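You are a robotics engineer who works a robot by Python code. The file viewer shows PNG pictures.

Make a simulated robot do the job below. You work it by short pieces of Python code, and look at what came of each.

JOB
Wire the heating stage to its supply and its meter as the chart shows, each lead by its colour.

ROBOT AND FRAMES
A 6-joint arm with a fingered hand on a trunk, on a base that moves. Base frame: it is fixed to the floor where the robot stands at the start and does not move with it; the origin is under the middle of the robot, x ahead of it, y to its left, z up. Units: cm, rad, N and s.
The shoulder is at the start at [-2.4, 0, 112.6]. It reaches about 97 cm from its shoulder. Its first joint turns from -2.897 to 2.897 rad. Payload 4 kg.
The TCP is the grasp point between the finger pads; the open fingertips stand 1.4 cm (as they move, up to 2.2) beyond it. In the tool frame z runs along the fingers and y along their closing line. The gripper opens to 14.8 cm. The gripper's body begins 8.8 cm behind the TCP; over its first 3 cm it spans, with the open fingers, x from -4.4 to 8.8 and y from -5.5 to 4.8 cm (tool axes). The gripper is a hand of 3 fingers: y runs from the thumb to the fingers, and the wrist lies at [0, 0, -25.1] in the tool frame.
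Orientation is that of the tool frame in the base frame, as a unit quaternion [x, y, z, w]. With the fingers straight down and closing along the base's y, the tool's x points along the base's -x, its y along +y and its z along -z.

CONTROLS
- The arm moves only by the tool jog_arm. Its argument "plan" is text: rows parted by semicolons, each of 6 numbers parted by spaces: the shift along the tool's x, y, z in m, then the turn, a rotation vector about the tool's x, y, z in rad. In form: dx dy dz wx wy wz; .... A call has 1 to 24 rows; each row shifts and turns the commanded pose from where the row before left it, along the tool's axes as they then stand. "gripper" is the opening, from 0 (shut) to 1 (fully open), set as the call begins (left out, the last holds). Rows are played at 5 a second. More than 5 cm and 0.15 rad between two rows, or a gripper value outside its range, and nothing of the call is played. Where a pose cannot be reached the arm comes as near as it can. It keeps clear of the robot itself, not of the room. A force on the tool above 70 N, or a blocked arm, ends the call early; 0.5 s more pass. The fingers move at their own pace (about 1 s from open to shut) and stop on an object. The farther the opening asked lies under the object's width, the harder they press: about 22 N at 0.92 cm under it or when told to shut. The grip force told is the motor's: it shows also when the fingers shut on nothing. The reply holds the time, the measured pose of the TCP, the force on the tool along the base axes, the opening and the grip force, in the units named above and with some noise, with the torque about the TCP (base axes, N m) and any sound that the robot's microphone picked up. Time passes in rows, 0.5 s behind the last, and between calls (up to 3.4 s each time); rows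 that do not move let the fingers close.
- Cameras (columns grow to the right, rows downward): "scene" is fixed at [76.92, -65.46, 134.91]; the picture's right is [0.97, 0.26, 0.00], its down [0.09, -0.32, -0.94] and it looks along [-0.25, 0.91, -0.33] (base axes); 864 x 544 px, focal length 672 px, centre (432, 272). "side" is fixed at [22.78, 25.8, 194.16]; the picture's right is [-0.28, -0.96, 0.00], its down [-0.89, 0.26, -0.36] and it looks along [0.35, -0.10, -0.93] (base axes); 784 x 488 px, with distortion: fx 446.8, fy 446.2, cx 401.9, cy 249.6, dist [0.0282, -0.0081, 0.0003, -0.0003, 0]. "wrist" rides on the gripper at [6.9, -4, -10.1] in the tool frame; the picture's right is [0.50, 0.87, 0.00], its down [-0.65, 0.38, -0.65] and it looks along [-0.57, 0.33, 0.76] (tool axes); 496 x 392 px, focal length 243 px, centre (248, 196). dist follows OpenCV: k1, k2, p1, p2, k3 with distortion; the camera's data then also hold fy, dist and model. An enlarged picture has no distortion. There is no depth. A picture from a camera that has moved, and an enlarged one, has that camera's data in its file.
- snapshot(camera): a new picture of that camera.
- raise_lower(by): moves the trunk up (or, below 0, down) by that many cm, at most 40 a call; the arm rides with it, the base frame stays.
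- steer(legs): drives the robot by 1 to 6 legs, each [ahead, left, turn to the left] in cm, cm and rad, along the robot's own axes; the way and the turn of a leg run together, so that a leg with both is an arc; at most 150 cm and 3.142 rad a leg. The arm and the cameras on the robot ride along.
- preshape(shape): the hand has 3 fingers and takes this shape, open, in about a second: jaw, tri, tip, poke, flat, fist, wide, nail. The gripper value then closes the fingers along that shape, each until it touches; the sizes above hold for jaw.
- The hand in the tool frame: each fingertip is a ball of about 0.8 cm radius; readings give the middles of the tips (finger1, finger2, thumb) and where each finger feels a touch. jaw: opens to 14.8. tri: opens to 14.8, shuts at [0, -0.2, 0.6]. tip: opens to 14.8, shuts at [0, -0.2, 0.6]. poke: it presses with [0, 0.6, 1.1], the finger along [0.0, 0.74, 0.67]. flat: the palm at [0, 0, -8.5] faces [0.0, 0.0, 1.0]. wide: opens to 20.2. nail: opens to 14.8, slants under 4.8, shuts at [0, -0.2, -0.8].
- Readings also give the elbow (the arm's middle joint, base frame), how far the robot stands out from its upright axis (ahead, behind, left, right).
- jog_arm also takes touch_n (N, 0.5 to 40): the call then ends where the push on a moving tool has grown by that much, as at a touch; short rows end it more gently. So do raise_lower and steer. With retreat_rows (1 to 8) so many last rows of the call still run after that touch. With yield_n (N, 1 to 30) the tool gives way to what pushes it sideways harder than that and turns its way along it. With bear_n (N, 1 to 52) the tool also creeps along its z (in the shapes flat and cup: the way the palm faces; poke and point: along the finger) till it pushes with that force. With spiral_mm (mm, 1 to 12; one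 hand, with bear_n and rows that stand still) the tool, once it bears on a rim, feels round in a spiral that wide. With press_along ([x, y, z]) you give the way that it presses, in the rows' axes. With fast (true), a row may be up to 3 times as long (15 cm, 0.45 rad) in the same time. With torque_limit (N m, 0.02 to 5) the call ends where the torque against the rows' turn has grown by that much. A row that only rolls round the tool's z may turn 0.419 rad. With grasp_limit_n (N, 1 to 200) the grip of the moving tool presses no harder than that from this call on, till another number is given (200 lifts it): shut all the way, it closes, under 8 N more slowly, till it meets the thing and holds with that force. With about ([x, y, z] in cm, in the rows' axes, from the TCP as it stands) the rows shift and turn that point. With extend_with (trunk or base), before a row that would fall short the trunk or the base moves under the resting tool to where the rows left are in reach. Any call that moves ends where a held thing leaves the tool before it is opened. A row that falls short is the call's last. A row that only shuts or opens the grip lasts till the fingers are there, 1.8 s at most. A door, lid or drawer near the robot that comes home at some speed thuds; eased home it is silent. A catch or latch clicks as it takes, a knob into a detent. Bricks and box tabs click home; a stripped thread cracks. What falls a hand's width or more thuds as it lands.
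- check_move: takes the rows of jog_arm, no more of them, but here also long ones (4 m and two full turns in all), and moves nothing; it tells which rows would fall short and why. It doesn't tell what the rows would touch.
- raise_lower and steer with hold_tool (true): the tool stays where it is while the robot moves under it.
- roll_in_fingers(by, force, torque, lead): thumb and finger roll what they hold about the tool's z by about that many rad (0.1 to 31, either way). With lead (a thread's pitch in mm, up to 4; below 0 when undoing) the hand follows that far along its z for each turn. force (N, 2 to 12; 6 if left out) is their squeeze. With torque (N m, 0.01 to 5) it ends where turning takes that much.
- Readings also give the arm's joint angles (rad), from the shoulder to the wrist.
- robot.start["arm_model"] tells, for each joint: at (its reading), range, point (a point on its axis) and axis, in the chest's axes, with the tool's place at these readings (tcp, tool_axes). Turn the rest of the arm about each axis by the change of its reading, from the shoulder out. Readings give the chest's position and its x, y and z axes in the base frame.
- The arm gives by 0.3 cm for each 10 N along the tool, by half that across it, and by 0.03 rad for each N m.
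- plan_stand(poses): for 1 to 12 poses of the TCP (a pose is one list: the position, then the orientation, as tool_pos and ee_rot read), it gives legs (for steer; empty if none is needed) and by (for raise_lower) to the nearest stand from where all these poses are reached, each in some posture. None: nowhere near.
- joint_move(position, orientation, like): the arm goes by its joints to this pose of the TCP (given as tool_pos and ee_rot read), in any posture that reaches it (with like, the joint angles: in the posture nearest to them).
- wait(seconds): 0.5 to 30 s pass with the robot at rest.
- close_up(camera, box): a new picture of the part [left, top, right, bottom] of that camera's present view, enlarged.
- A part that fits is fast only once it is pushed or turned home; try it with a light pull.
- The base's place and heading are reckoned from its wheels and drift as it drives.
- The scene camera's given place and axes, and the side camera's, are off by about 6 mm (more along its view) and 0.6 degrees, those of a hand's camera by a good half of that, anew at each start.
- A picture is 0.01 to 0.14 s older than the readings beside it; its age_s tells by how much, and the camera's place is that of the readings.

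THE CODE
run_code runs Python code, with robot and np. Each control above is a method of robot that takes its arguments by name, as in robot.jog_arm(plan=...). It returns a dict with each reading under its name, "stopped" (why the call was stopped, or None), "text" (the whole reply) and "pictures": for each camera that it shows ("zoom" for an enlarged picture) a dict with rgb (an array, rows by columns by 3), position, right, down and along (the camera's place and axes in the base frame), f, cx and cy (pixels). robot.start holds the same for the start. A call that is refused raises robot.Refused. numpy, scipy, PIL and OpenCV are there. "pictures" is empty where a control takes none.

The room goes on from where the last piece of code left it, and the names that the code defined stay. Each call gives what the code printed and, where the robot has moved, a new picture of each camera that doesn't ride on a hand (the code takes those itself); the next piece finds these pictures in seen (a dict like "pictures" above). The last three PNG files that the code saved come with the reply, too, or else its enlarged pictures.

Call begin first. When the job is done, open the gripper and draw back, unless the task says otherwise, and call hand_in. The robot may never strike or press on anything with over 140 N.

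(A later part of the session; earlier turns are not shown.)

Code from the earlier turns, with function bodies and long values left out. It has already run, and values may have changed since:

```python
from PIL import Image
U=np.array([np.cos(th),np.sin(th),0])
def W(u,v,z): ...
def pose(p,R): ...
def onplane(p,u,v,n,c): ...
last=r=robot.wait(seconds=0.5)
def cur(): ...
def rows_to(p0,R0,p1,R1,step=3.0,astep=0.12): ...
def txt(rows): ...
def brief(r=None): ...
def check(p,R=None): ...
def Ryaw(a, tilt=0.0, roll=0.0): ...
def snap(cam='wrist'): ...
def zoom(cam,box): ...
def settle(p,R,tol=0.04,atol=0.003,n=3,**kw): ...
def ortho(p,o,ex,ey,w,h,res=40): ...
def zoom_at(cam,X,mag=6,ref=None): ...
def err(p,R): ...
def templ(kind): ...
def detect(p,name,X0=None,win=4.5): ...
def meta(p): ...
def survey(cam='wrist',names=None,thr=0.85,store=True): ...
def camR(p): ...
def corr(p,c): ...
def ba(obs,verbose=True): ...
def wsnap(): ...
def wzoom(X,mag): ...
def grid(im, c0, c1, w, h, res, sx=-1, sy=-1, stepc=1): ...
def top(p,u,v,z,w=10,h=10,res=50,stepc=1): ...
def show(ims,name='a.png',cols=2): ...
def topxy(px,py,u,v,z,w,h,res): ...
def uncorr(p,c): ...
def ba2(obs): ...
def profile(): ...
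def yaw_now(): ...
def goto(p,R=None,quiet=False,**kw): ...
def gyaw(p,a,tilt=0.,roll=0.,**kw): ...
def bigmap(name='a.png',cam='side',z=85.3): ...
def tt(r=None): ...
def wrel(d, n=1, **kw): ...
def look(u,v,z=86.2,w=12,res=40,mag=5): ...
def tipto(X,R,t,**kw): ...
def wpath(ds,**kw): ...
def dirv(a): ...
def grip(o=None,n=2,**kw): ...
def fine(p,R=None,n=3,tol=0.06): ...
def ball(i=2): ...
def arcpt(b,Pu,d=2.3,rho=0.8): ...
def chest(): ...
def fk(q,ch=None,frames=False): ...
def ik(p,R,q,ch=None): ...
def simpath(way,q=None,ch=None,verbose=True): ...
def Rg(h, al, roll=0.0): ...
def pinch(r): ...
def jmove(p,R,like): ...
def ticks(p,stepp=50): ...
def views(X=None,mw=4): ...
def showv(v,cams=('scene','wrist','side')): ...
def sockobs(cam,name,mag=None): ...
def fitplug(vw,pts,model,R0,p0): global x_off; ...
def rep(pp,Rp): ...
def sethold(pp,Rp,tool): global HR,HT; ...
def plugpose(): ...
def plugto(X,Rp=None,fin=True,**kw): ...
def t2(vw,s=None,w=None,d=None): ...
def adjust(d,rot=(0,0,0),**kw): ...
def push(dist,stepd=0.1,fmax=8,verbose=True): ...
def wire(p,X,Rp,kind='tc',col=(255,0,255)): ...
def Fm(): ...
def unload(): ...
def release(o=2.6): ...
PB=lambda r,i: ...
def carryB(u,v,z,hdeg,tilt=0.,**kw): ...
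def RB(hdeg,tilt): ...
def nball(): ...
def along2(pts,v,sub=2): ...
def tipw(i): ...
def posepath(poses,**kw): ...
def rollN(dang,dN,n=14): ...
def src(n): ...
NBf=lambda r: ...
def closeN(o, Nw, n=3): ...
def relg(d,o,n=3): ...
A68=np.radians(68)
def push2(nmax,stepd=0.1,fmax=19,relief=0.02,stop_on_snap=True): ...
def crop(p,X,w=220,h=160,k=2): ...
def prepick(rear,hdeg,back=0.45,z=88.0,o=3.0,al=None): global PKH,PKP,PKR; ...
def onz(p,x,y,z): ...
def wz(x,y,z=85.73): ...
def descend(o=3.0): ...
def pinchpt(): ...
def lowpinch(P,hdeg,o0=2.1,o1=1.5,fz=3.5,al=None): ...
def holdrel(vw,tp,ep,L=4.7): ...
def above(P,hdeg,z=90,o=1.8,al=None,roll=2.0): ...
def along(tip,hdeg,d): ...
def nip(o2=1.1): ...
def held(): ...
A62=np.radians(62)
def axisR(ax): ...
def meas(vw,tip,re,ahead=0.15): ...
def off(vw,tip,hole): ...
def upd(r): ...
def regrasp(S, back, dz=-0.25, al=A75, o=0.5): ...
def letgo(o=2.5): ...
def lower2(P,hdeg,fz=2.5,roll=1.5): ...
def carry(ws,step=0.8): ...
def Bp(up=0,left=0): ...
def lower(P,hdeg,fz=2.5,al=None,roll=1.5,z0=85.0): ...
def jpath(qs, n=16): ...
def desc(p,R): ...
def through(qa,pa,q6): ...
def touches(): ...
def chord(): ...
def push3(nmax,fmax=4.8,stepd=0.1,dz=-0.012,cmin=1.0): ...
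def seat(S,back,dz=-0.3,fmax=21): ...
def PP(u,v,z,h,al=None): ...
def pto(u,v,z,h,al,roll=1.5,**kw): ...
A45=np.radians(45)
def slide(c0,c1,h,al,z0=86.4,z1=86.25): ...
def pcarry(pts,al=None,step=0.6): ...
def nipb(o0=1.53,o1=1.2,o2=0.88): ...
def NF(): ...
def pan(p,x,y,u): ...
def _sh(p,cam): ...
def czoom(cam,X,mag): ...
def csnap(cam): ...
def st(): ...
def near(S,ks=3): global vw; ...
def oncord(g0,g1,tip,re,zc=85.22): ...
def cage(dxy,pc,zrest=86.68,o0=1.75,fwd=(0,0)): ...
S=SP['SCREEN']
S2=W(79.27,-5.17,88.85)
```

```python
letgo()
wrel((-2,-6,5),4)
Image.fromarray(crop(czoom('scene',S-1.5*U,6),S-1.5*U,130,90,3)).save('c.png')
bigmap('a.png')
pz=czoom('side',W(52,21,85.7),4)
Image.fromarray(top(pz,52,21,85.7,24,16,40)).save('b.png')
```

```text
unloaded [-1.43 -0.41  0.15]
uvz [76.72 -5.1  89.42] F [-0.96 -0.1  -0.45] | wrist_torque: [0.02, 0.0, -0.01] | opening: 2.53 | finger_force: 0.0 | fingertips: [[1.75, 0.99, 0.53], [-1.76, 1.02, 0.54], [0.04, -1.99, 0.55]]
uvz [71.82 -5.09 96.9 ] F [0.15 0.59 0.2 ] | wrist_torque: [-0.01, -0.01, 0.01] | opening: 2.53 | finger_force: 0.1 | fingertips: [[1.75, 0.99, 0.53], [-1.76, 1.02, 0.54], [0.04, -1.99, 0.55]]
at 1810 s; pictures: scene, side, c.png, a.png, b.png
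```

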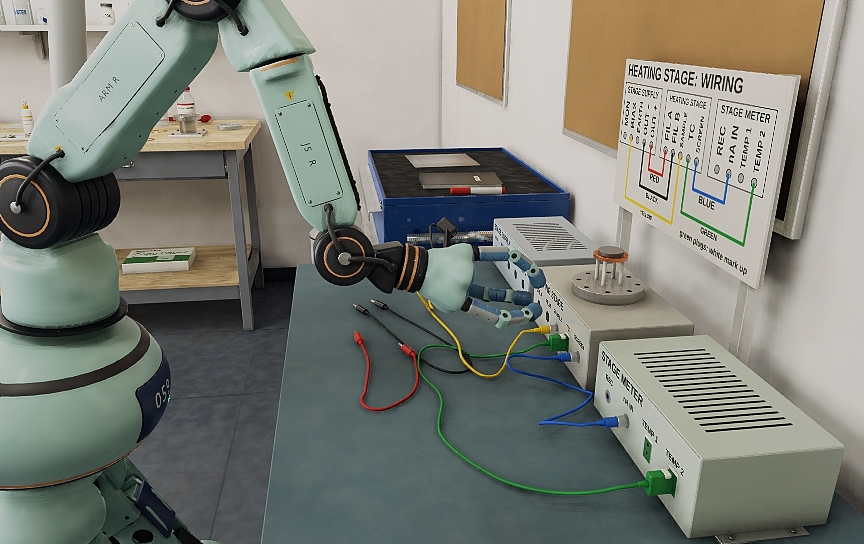

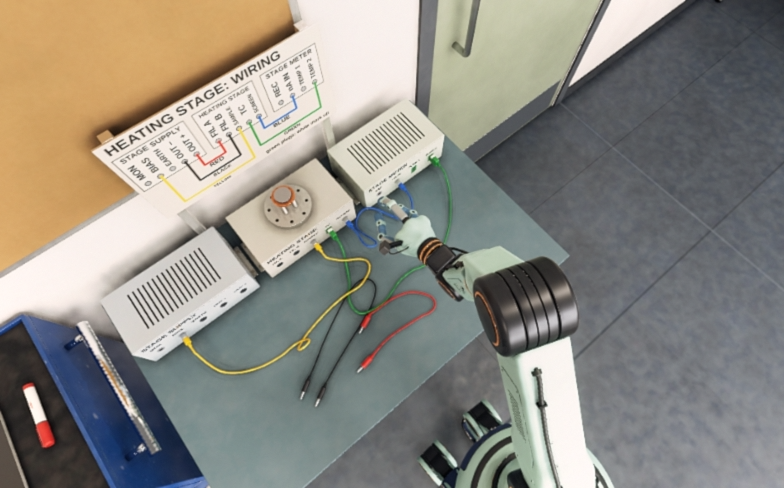

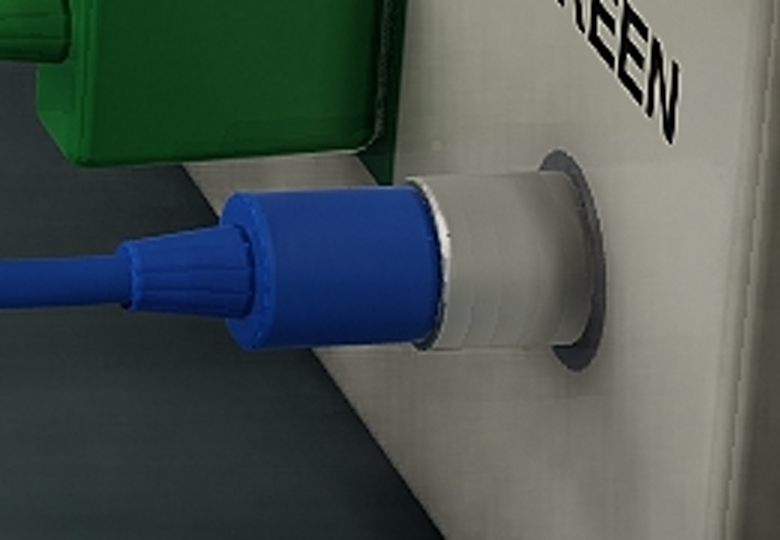

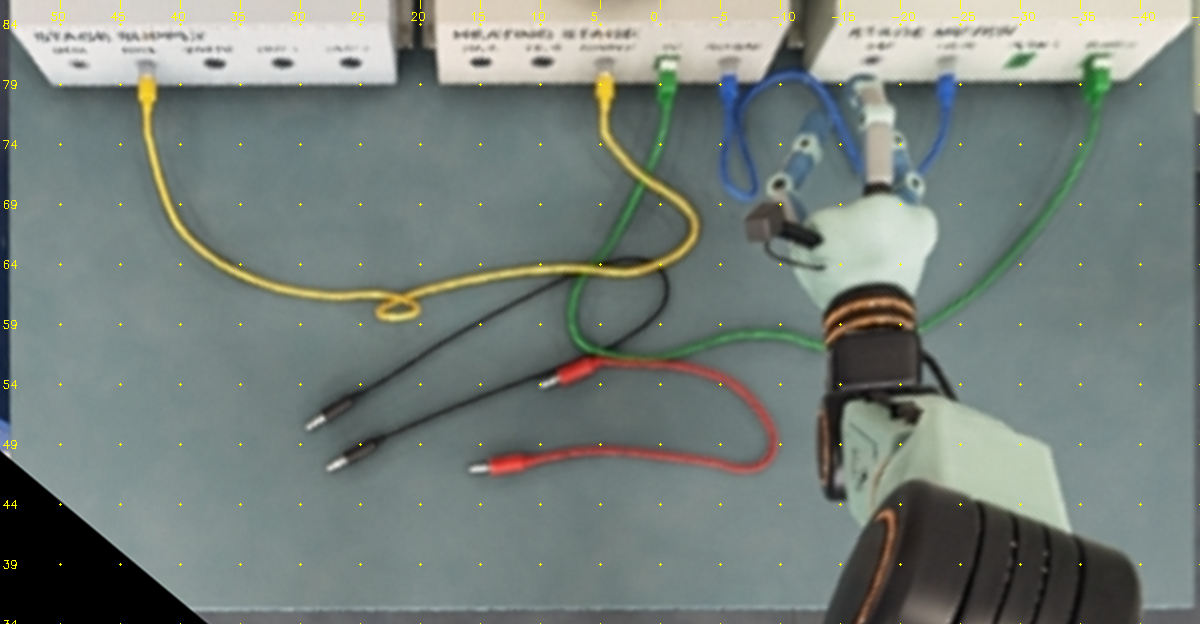

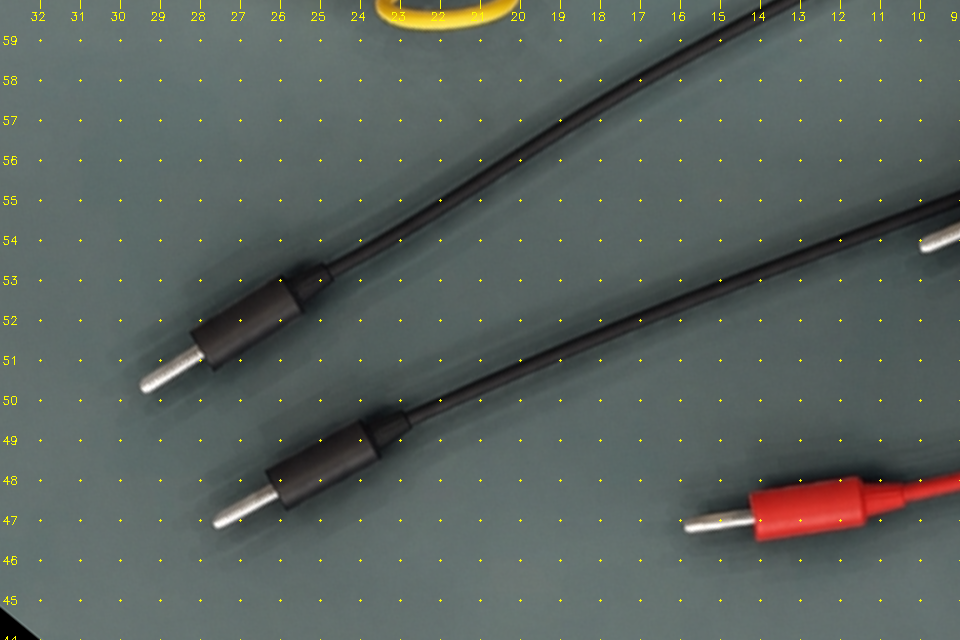

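```python
X=W(64,36,85.3)
show([top(czoom('side',X,5),64,36,85.24,14,10,50),top(czoom('scene',X,6),64,36,85.24,14,10,50)],'d.png')
P=along((50.3,29.4),122,3.5)
ws=[PP(64,5,103,20,A62),PP(56,20,101,75),PP(*P,95,122,A45)]
q,ok=simpath(ws+[PP(*P,86.2,122,A45),PP(52,44,89,100),PP(64,36.3,86,62),PP(71,20,93,15),PP(76,10,89,0,A68)])
if ok:
    for p,R in ws: goto(p,R,step=2.5,astep=0.1,quiet=True)
    grip(2.0,4)
    pto(*P,88.6,122,A45,step=0.8,touch_n=4)
    vw=views(W(*P,85.7),2.5); showv(vw,('wrist','side'))
```

```text
[ 63.89   4.96 104.02] q [ 0.15  0.3   2.32 -0.69 -0.76  1.35] maxstep 0.04 min|q6| 0.76 
[ 56.    20.01 102.03] q [ 0.06  0.4   2.08 -1.76 -0.96  1.71] maxstep 0.11 min|q6| 0.77 
[52.05 26.59 96.01] q [-0.17  0.66  1.65 -2.39 -1.2   1.76] maxstep 0.07 min|q6| 0.99 
[52.05 26.59 87.21] q [-0.16  0.83  1.62 -2.34 -1.09  1.64] maxstep 0.05 min|q6| 1.09 
[52.   44.01 90.03] q [-0.41  0.82  1.71 -1.74 -0.9   1.68] maxstep 0.08 min|q6| 0.90 
[64.01 36.31 87.03] q [-0.32  0.84  1.81 -1.04 -0.69  1.42] maxstep 0.10 min|q6| 0.69 
[71.01 20.   94.03] q [-0.27  0.62  2.    0.03 -0.56  0.99] maxstep 0.12 min|q6| 0.56 
[75.78 10.   90.01] q [-0.16  0.84  1.92  0.18 -0.93  0.98] maxstep 0.08 min|q6| 0.64 
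SHORT by 0.65 [0.141, 0.297, 0.0, 2.309, -0.679, -0.747, 1.351]
   pinch [52.14 26.51 88.62] F [ 0.79 -0.45  0.1 ] []
at 1822 s; pictures: scene, side, d.png, a.png, b.png
```

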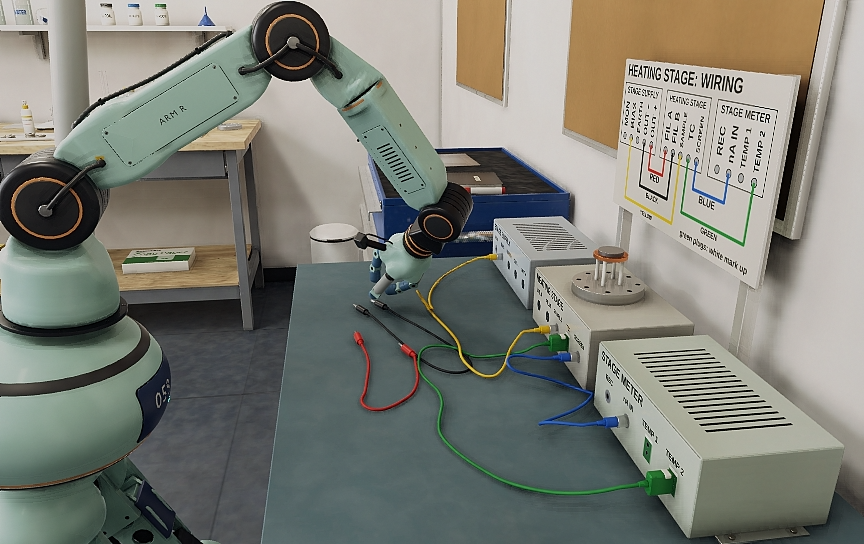

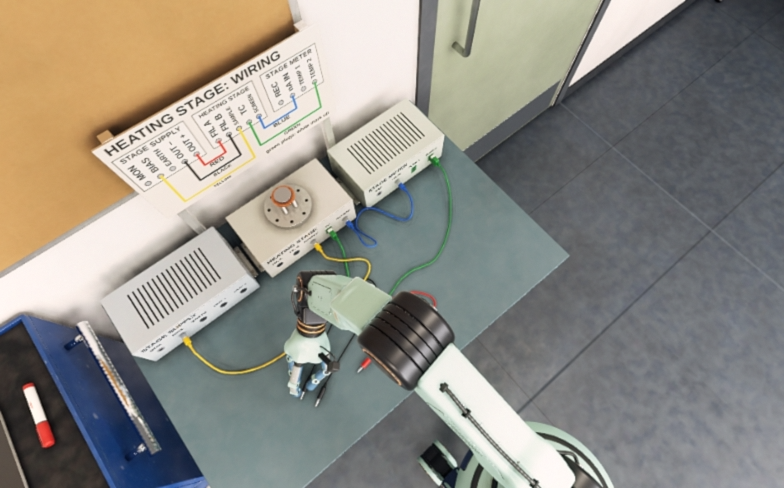

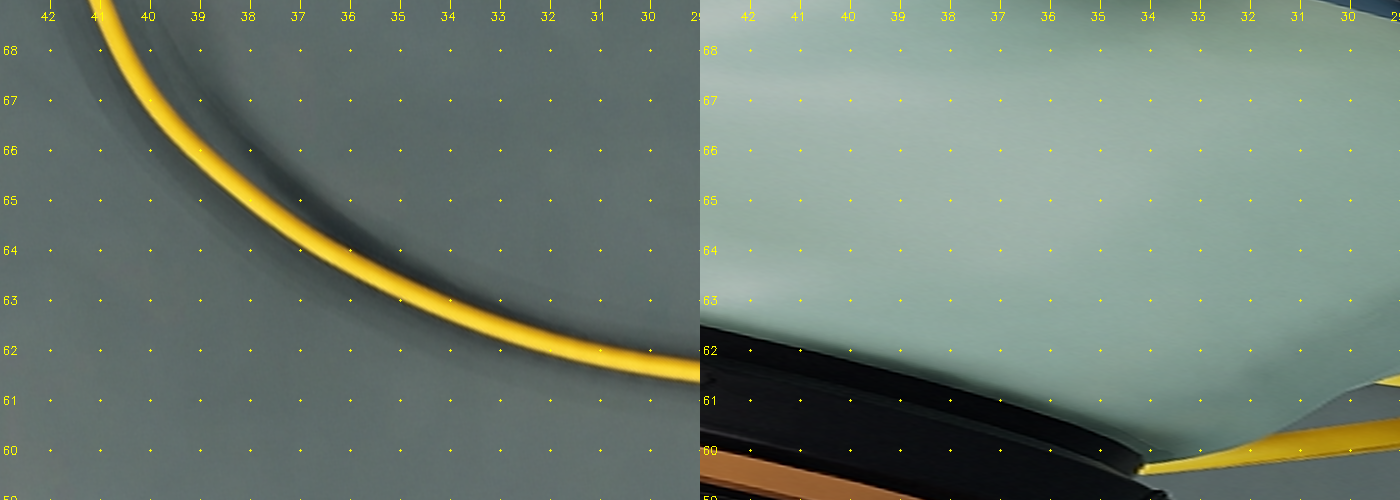

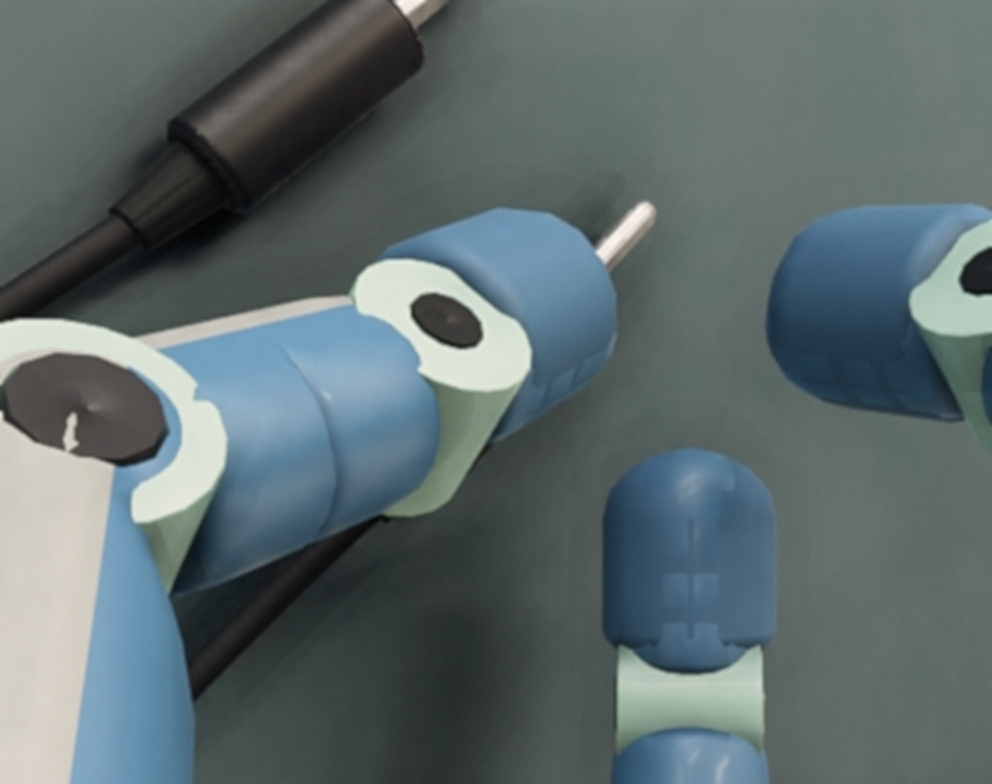

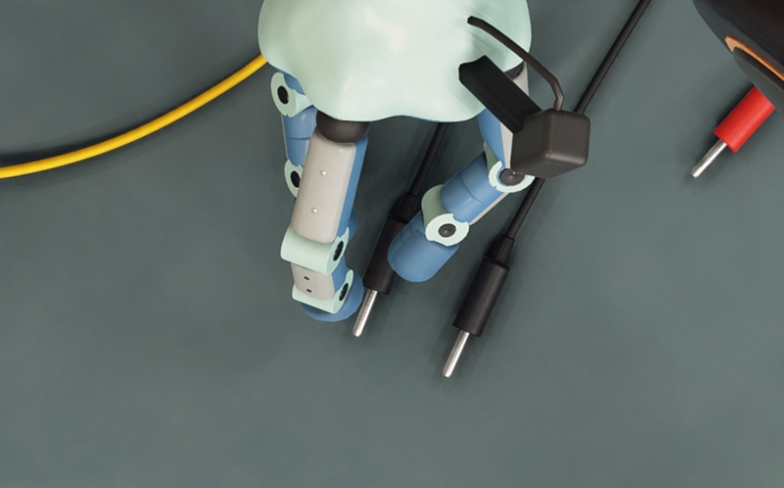

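```python
t=wz(647,208,85.6); print(t,onz(vw['side'],357,334,85.6))
print('width',np.linalg.norm(wz(168,126,85.6)-wz(243,212,85.6)),np.linalg.norm(onz(vw['side'],453,325,85.6)-onz(vw['side'],479,336,85.6)),'red',np.linalg.norm(onz(vw['side'],714,134,85.6)-onz(vw['side'],736,152,85.6)))
P=along(t,122,3.3); n=np.array([0.848,0.53])
slide(P,P+2.0*n,122,A45,z0=86.3,z1=86.15)
vw=views(W(*(P+1.8*n),85.7),3); showv(vw,('wrist','side'))
```

```text
[50.21 29.17 85.6 ] [50.32 29.39 85.6 ]
width 1.1285843038756378 1.0998442998337072 red 1.124887445101137
   pinch [52.17 26.3  88.5 ] F [0.39 0.16 0.  ] []
   pinch [51.87 26.45 87.49] F [-0.39 -0.16  0.5 ] []
   pinch [52.15 26.35 86.27] F [0.51 0.43 0.2 ] []
   pinch [53.55 27.52 86.16] F [ 0.55 -0.24  0.1 ] ['touch: [-, -, [-0.56, -1.46, 0.83]]']
at 1829 s; pictures: scene, side, a.png, b.png
```

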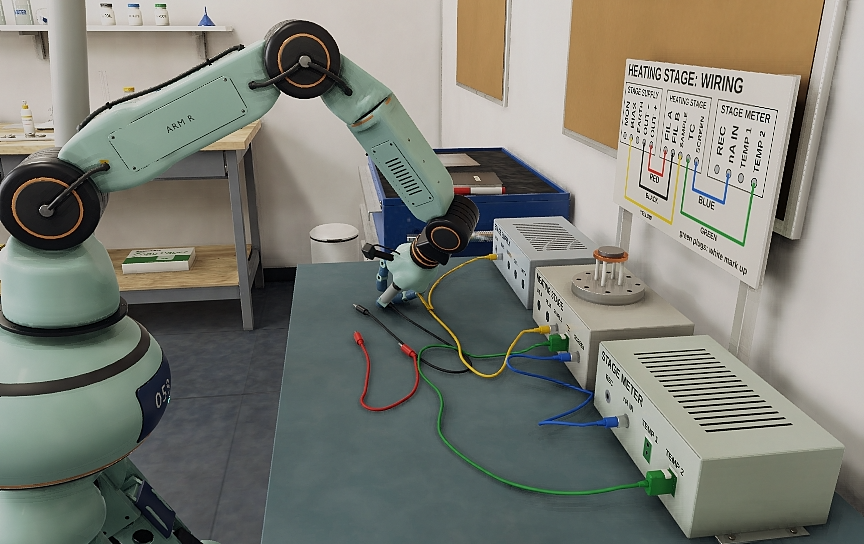

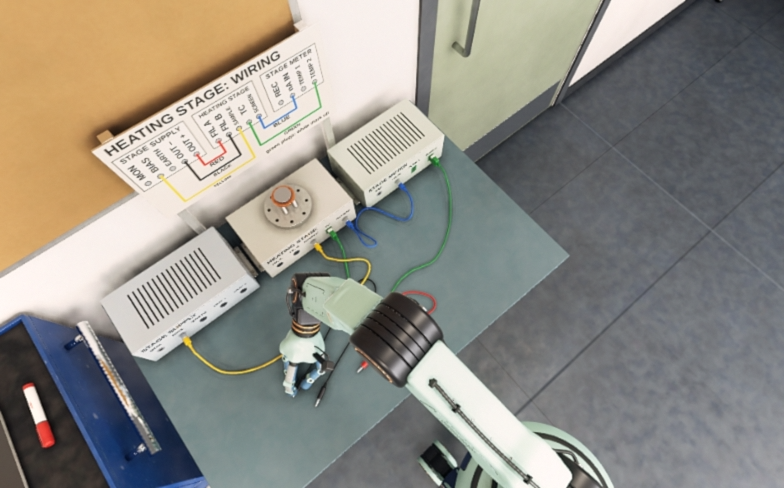

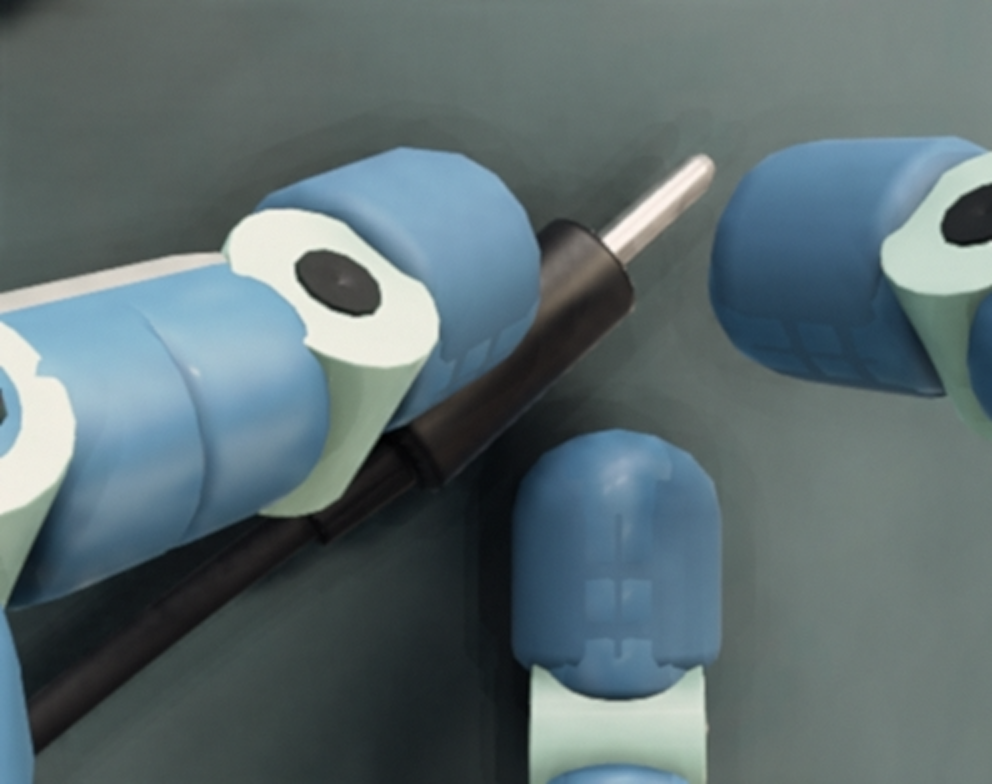

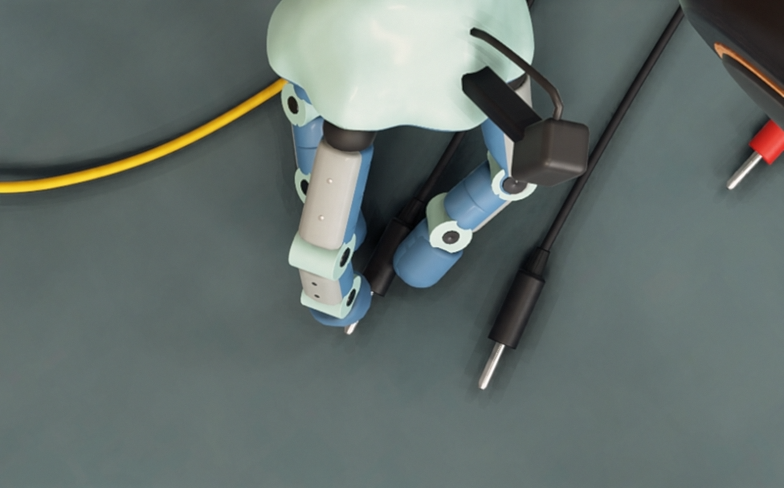

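```python
t=wz(708,163,85.57); r2=wz(315,522,85.52); print(t,r2)
hd=np.degrees(np.arctan2(*(t-r2)[[1,0]])); print(hd,np.linalg.norm(t-r2))
P=along(t,hd,3.7); print(P)
pto(*P,86.4,hd,A45,step=0.2,astep=0.03,touch_n=4)
relg((0,0,0),1.55,2)
lower2(P,hd); st()
relg((0,0,-0.1),1.18,2); st()
wrel((0,0,0.5),4); st()
grip(0.86,3); st()
wrel((0,0,0.8),4); st()
vw=views(None,3); showv(vw,('wrist','side'))
```

```text
[51.8  30.25 85.57] [54.24 25.36 85.52]
116.53524889150152 5.467437855992544
[53.45 26.94]
   pinch [53.38 26.7  86.72] F [-0.01  0.22  0.7 ] []
uvz [53.34 26.89 87.72] F [-0.04 -0.08 -0.1 ] | wrist_torque: [0.03, 0.0, -0.01] | opening: 1.62 | finger_force: 0.1 | fingertips: [[1.32, 0.83, 0.5], [-1.21, 0.72, 0.5], [-0.03, -1.59, 0.55]]
    [array([52.76, 28.23, 88.46]), array([54.48, 27.31, 86.85]), array([52.18, 26.1 , 86.79])]
uvz [53.57 27.16 86.71] F [-0.39 -0.57  3.21] | wrist_torque: [-0.01, 0.02, 0.01] | opening: 1.55 | finger_force: 0.0 | fingertips: [[1.34, 0.8, 0.63], [-1.27, 0.78, 0.52], [0.0, -1.53, 0.58]] | touch: [-, [-1.96, 0.57, 0.93], [-0.52, -1.59, 1.41]]
down [array([52.97, 28.44, 87.63]), array([54.71, 27.76, 85.8 ]), array([52.35, 26.58, 85.78])]
chord 2.64 NF 2.64 ff 0.0 f1 [1.34, 0.8, 0.63] ['touch: [-, [-1.96, 0.57, 0.93], [-0.52, -1.59, 1.41]]']
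uvz [53.7  27.05 86.79] F [ 0.56  0.3  -0.6 ] | wrist_torque: [-0.01, -0.03, 0.0] | opening: 1.39 | finger_force: 2.7 | fingertips: [[0.84, 0.53, 0.32], [-0.92, 0.73, 0.43], [0.03, -1.31, 0.51]] | touch: [-, [-0.83, 0.24, 0.57], [-0.38, -0.89, 0.63]]
    [array([53.37, 27.82, 87.41]), array([54.62, 27.63, 86.16]), array([52.63, 26.57, 86.01])]
chord 1.22 NF 2.25 ff 2.7 f1 [0.84, 0.53, 0.32] ['touch: [-, [-0.83, 0.24, 0.57], [-0.38, -0.89, 0.63]]']
chord 1.07 NF 2.45 ff 2.7 f1 [0.82, 0.47, 0.31] ['touch: [-, [-0.92, 0.13, 0.5], [-0.42, -0.81, 0.61]]']
chord 1.20 NF 2.18 ff 4.0 f1 [0.72, 0.48, 0.32] ['touch: [-, [-0.93, 0.23, 0.69], [-0.36, -0.82, 0.65]]']
chord 1.12 NF 2.30 ff 3.1 f1 [0.8, 0.45, 0.43] ['touch: [-, [-1.01, 0.18, 0.74], [-0.43, -0.78, 0.66]]']
at 1840 s; pictures: scene, side, a.png, b.png
```

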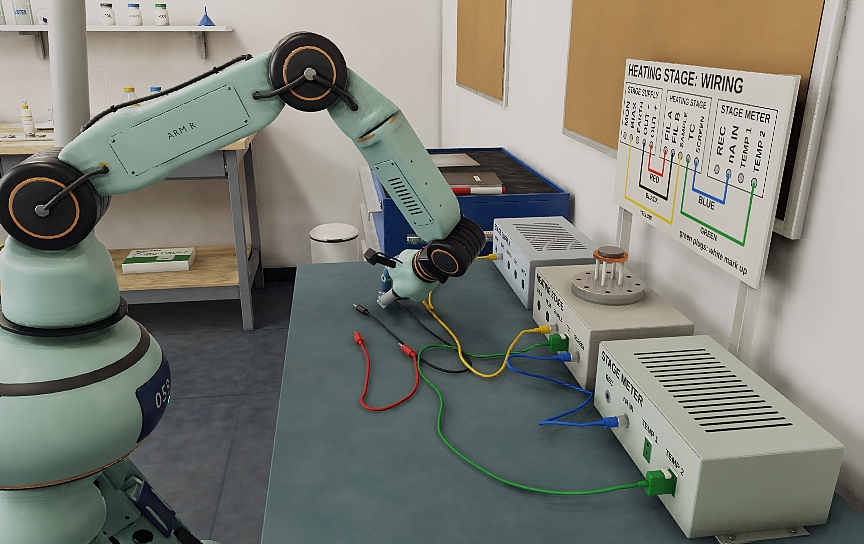

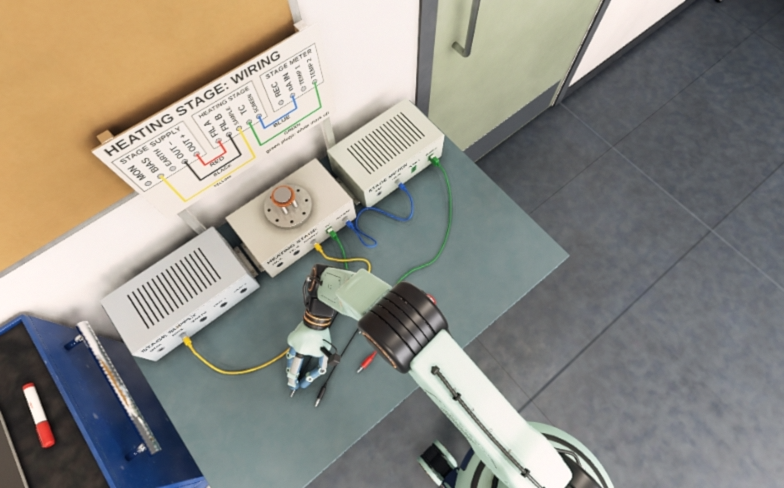

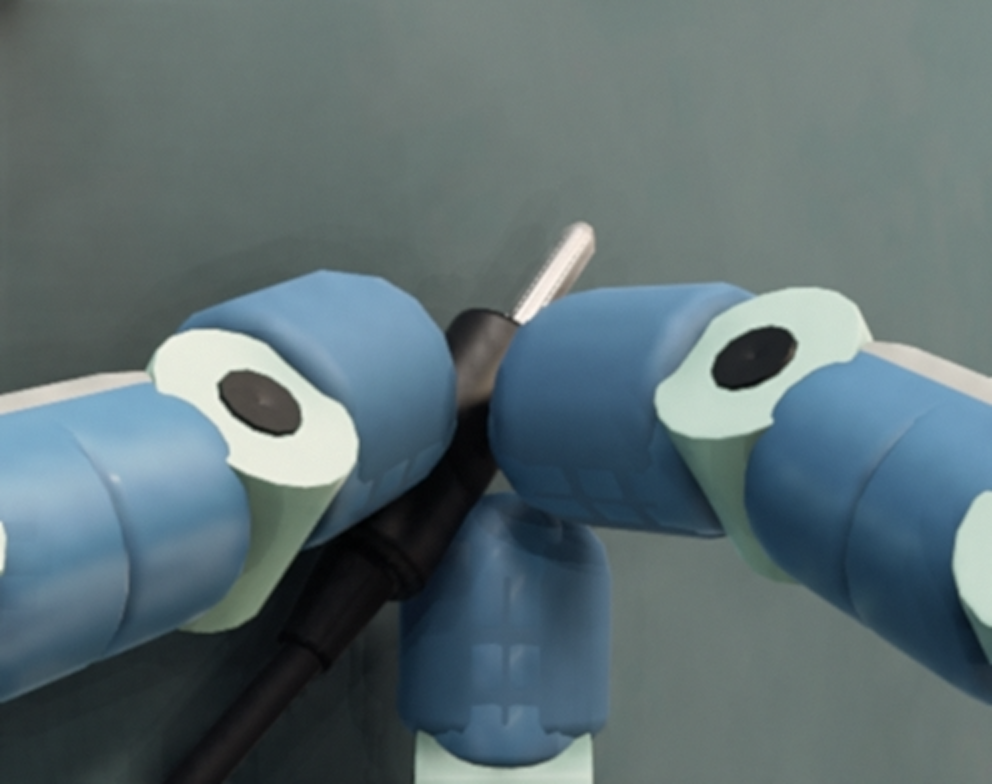

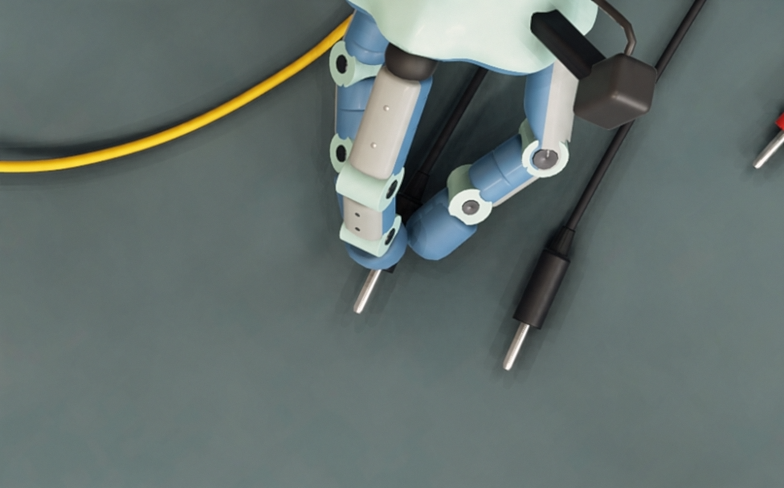

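```python
ok=pcarry([(52.5,34,87.6,108),(53,45,87.6,98)],step=0.7); st()
bigmap('a.png')
```

```text
uvz [52.5  33.77 88.61] F [ 0.07 -0.35 -0.1 ] | wrist_torque: [0.02, 0.03, -0.02] | opening: 1.0 | finger_force: 2.9 | fingertips: [[0.8, 0.45, 0.43], [-1.02, 0.85, 0.59], [-0.02, -1.22, 0.6]] | touch: [-, [-0.96, 0.23, 0.66], [-0.37, -0.75, 0.68]]
uvz [52.96 44.68 88.32] F [-0.75  0.54 -0.1 ] | wrist_torque: [-0.01, 0.01, 0.0] | opening: 1.0 | finger_force: 2.9 | fingertips: [[0.8, 0.45, 0.43], [-1.02, 0.85, 0.59], [-0.02, -1.22, 0.6]] | touch: [-, [-0.96, 0.27, 0.66], [-0.34, -0.78, 0.72]]
chord 1.22 NF 2.30 ff 2.9 f1 [0.8, 0.45, 0.43] ['touch: [-, [-0.96, 0.27, 0.66], [-0.34, -0.78, 0.72]]']
at 1846 s; pictures: scene, side, a.png
```

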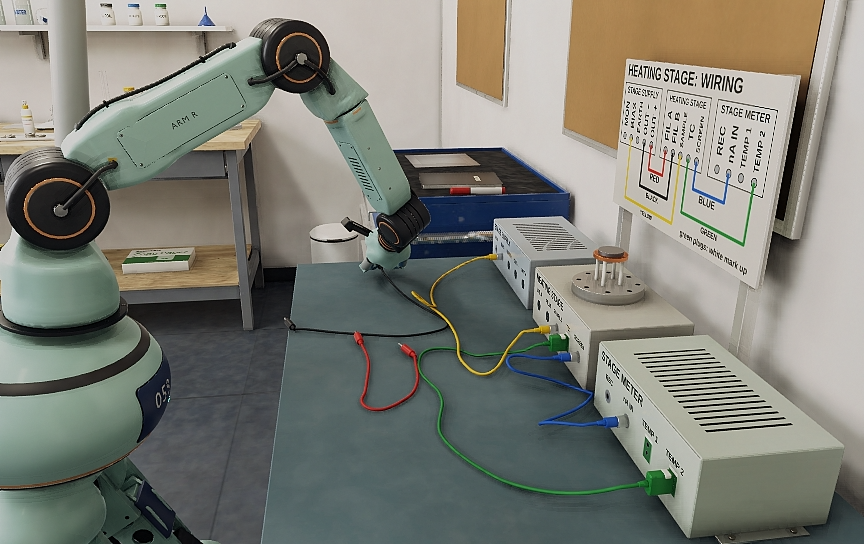

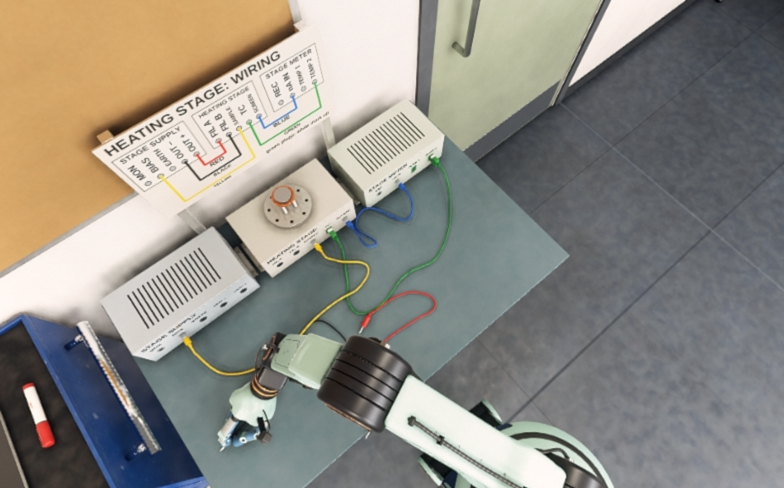

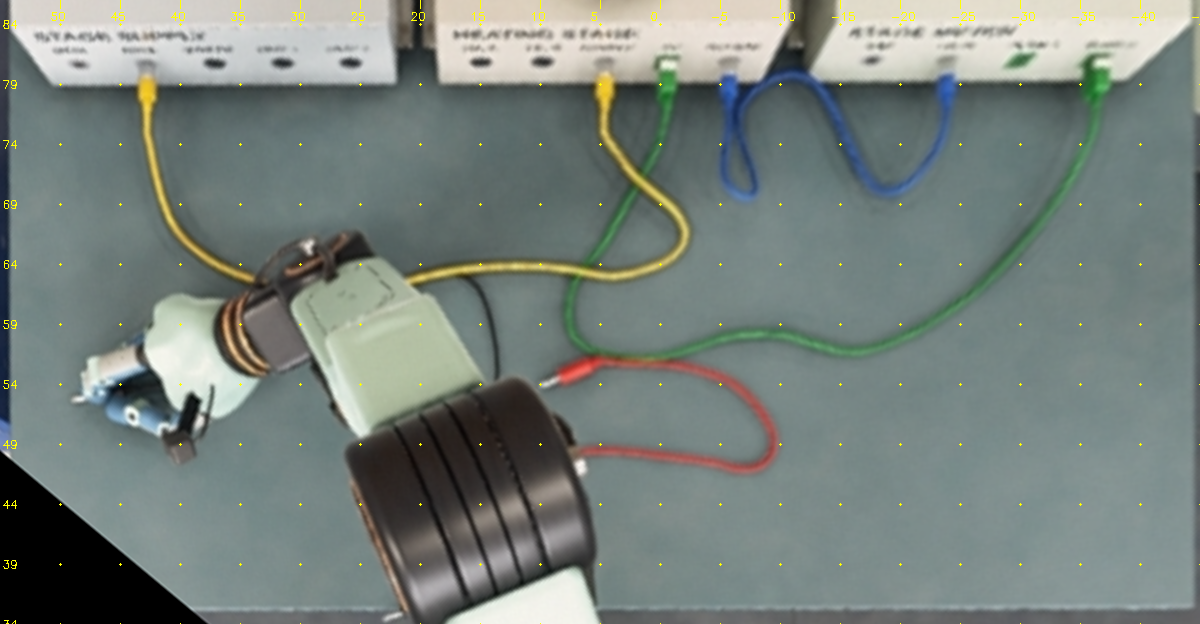

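```python
sc=czoom('scene',W(48,22,85.5),3.2)
Image.fromarray(np.asarray(sc['rgb']).astype(np.uint8)).save('a.png')
Image.fromarray(top(sc,49,27,85.3,36,34,24,stepc=2)).save('b.png')
Image.fromarray(np.asarray(czoom('scene',W(37,21,85.5),6)['rgb']).astype(np.uint8)).save('c.png')
```

```text
at 1846 s; pictures: a.png, b.png, c.png
```

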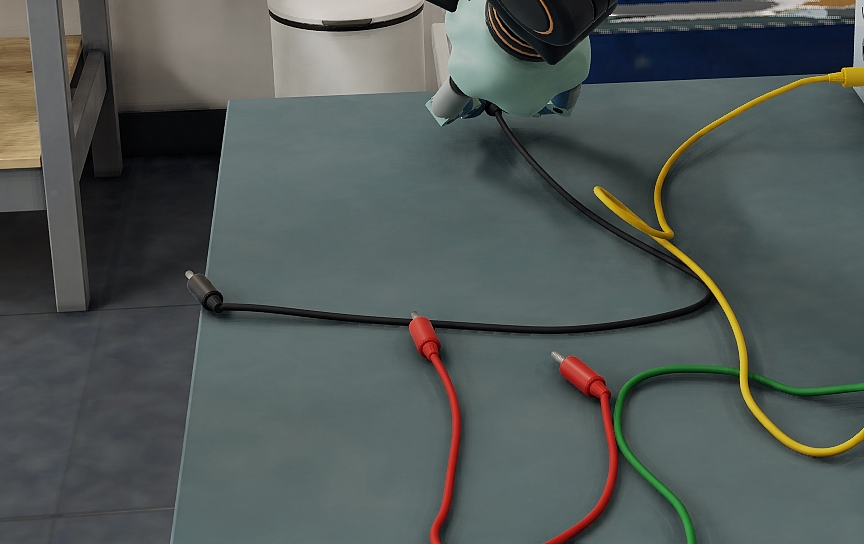

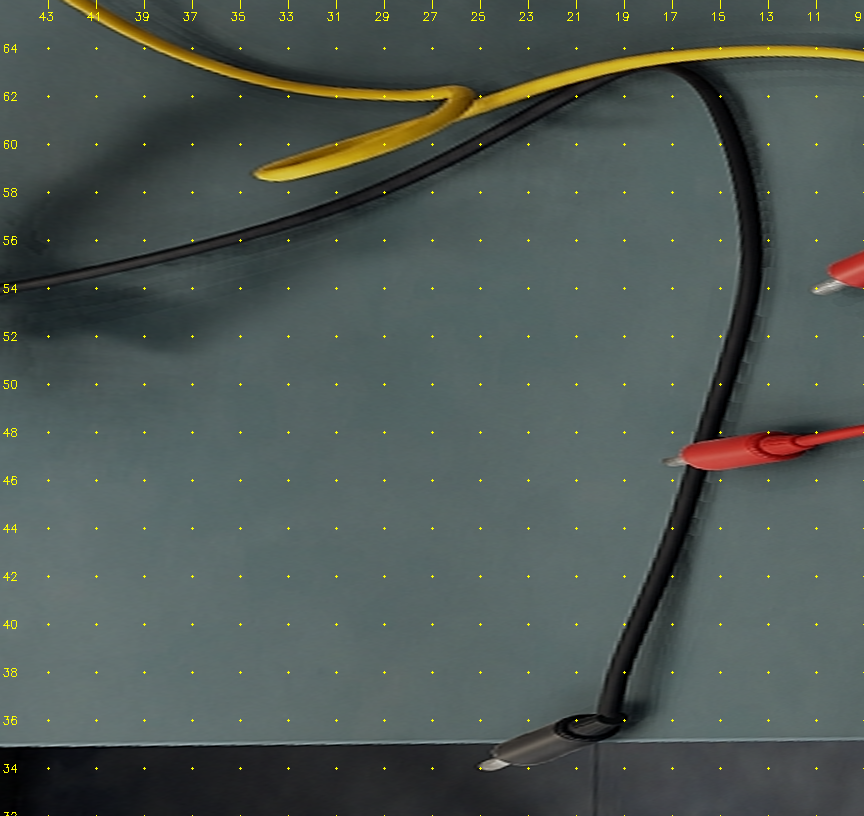

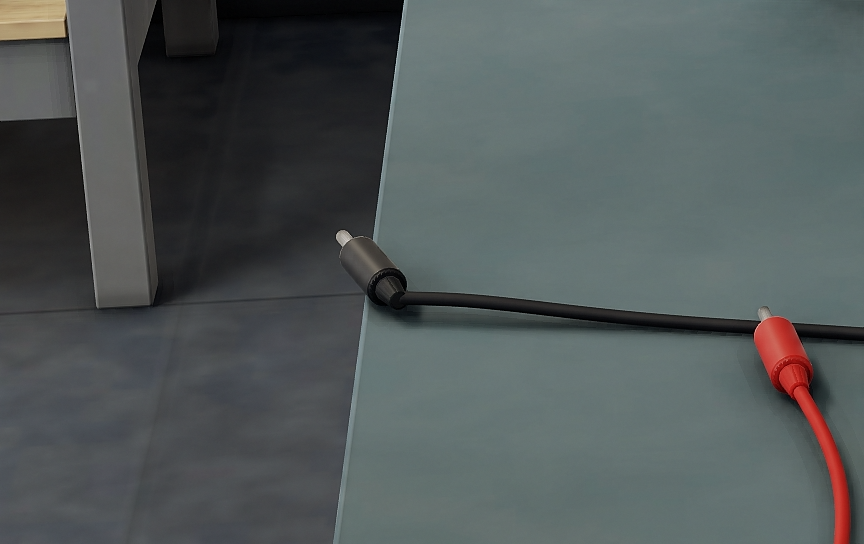

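```python
ok=pcarry([(54,43.5,86.8,98)],step=0.4)
wrel((0,0,-0.75),6,touch_n=2.5); tt()
relg((0,0,0.3),2.2,2)
wrel((0,0,4),5); wrel((0,0,8),4)
goto(*PP(60,40,103,60),step=2,astep=0.1,quiet=True); tt()
X=W(40,20,85.5)
pz=czoom('side',X,5); sc=czoom('scene',X,5)
show([top(pz,41,20,85.55,14,18,45),top(sc,41,20,85.55,14,18,45)],'b.png')
bigmap('a.png')
```

```text
uvz [53.86 43.32 87.69] F [-0.46  0.2   0.2 ] | wrist_torque: [0.01, 0.03, -0.01] | opening: 1.0 | finger_force: 3.6 | fingertips: [[0.8, 0.45, 0.43], [-1.02, 0.85, 0.59], [-0.02, -1.22, 0.6]] | touch: [-, [-1.07, 0.19, 0.7], [-0.36, -0.86, 0.69]]
uvz [53.69 43.31 86.85] F [-0.43 -1.01 -0.2 ] | wrist_torque: [0.0, -0.03, -0.02] | opening: 1.0 | finger_force: 3.0 | fingertips: [[0.8, 0.45, 0.43], [-1.02, 0.85, 0.59], [-0.02, -1.22, 0.6]] | touch: [-, [-1.03, 0.19, 0.67], [-0.42, -0.84, 0.77]]
uvz [53.76 43.39 87.04] F [-0.81  0.13  0.6 ] | wrist_torque: [-0.01, -0.04, -0.03] | opening: 2.24 | finger_force: 0.1 | fingertips: [[1.54, 0.93, 0.49], [-1.58, 1.04, 0.59], [-0.05, -1.82, 0.56]]
    [array([53.63, 44.81, 88.24]), array([55.4 , 43.62, 85.96]), array([52.2 , 43.09, 85.98])]
uvz [ 60.18  39.77 104.03] F [ 0.58  0.08 -0.4 ] | wrist_torque: [0.0, -0.02, 0.0] | opening: 2.28 | finger_force: 0.1 | fingertips: [[1.56, 0.97, 0.51], [-1.6, 0.85, 0.62], [-0.05, -1.82, 0.56]]
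at 1855 s; pictures: scene, side, b.png, a.png
```

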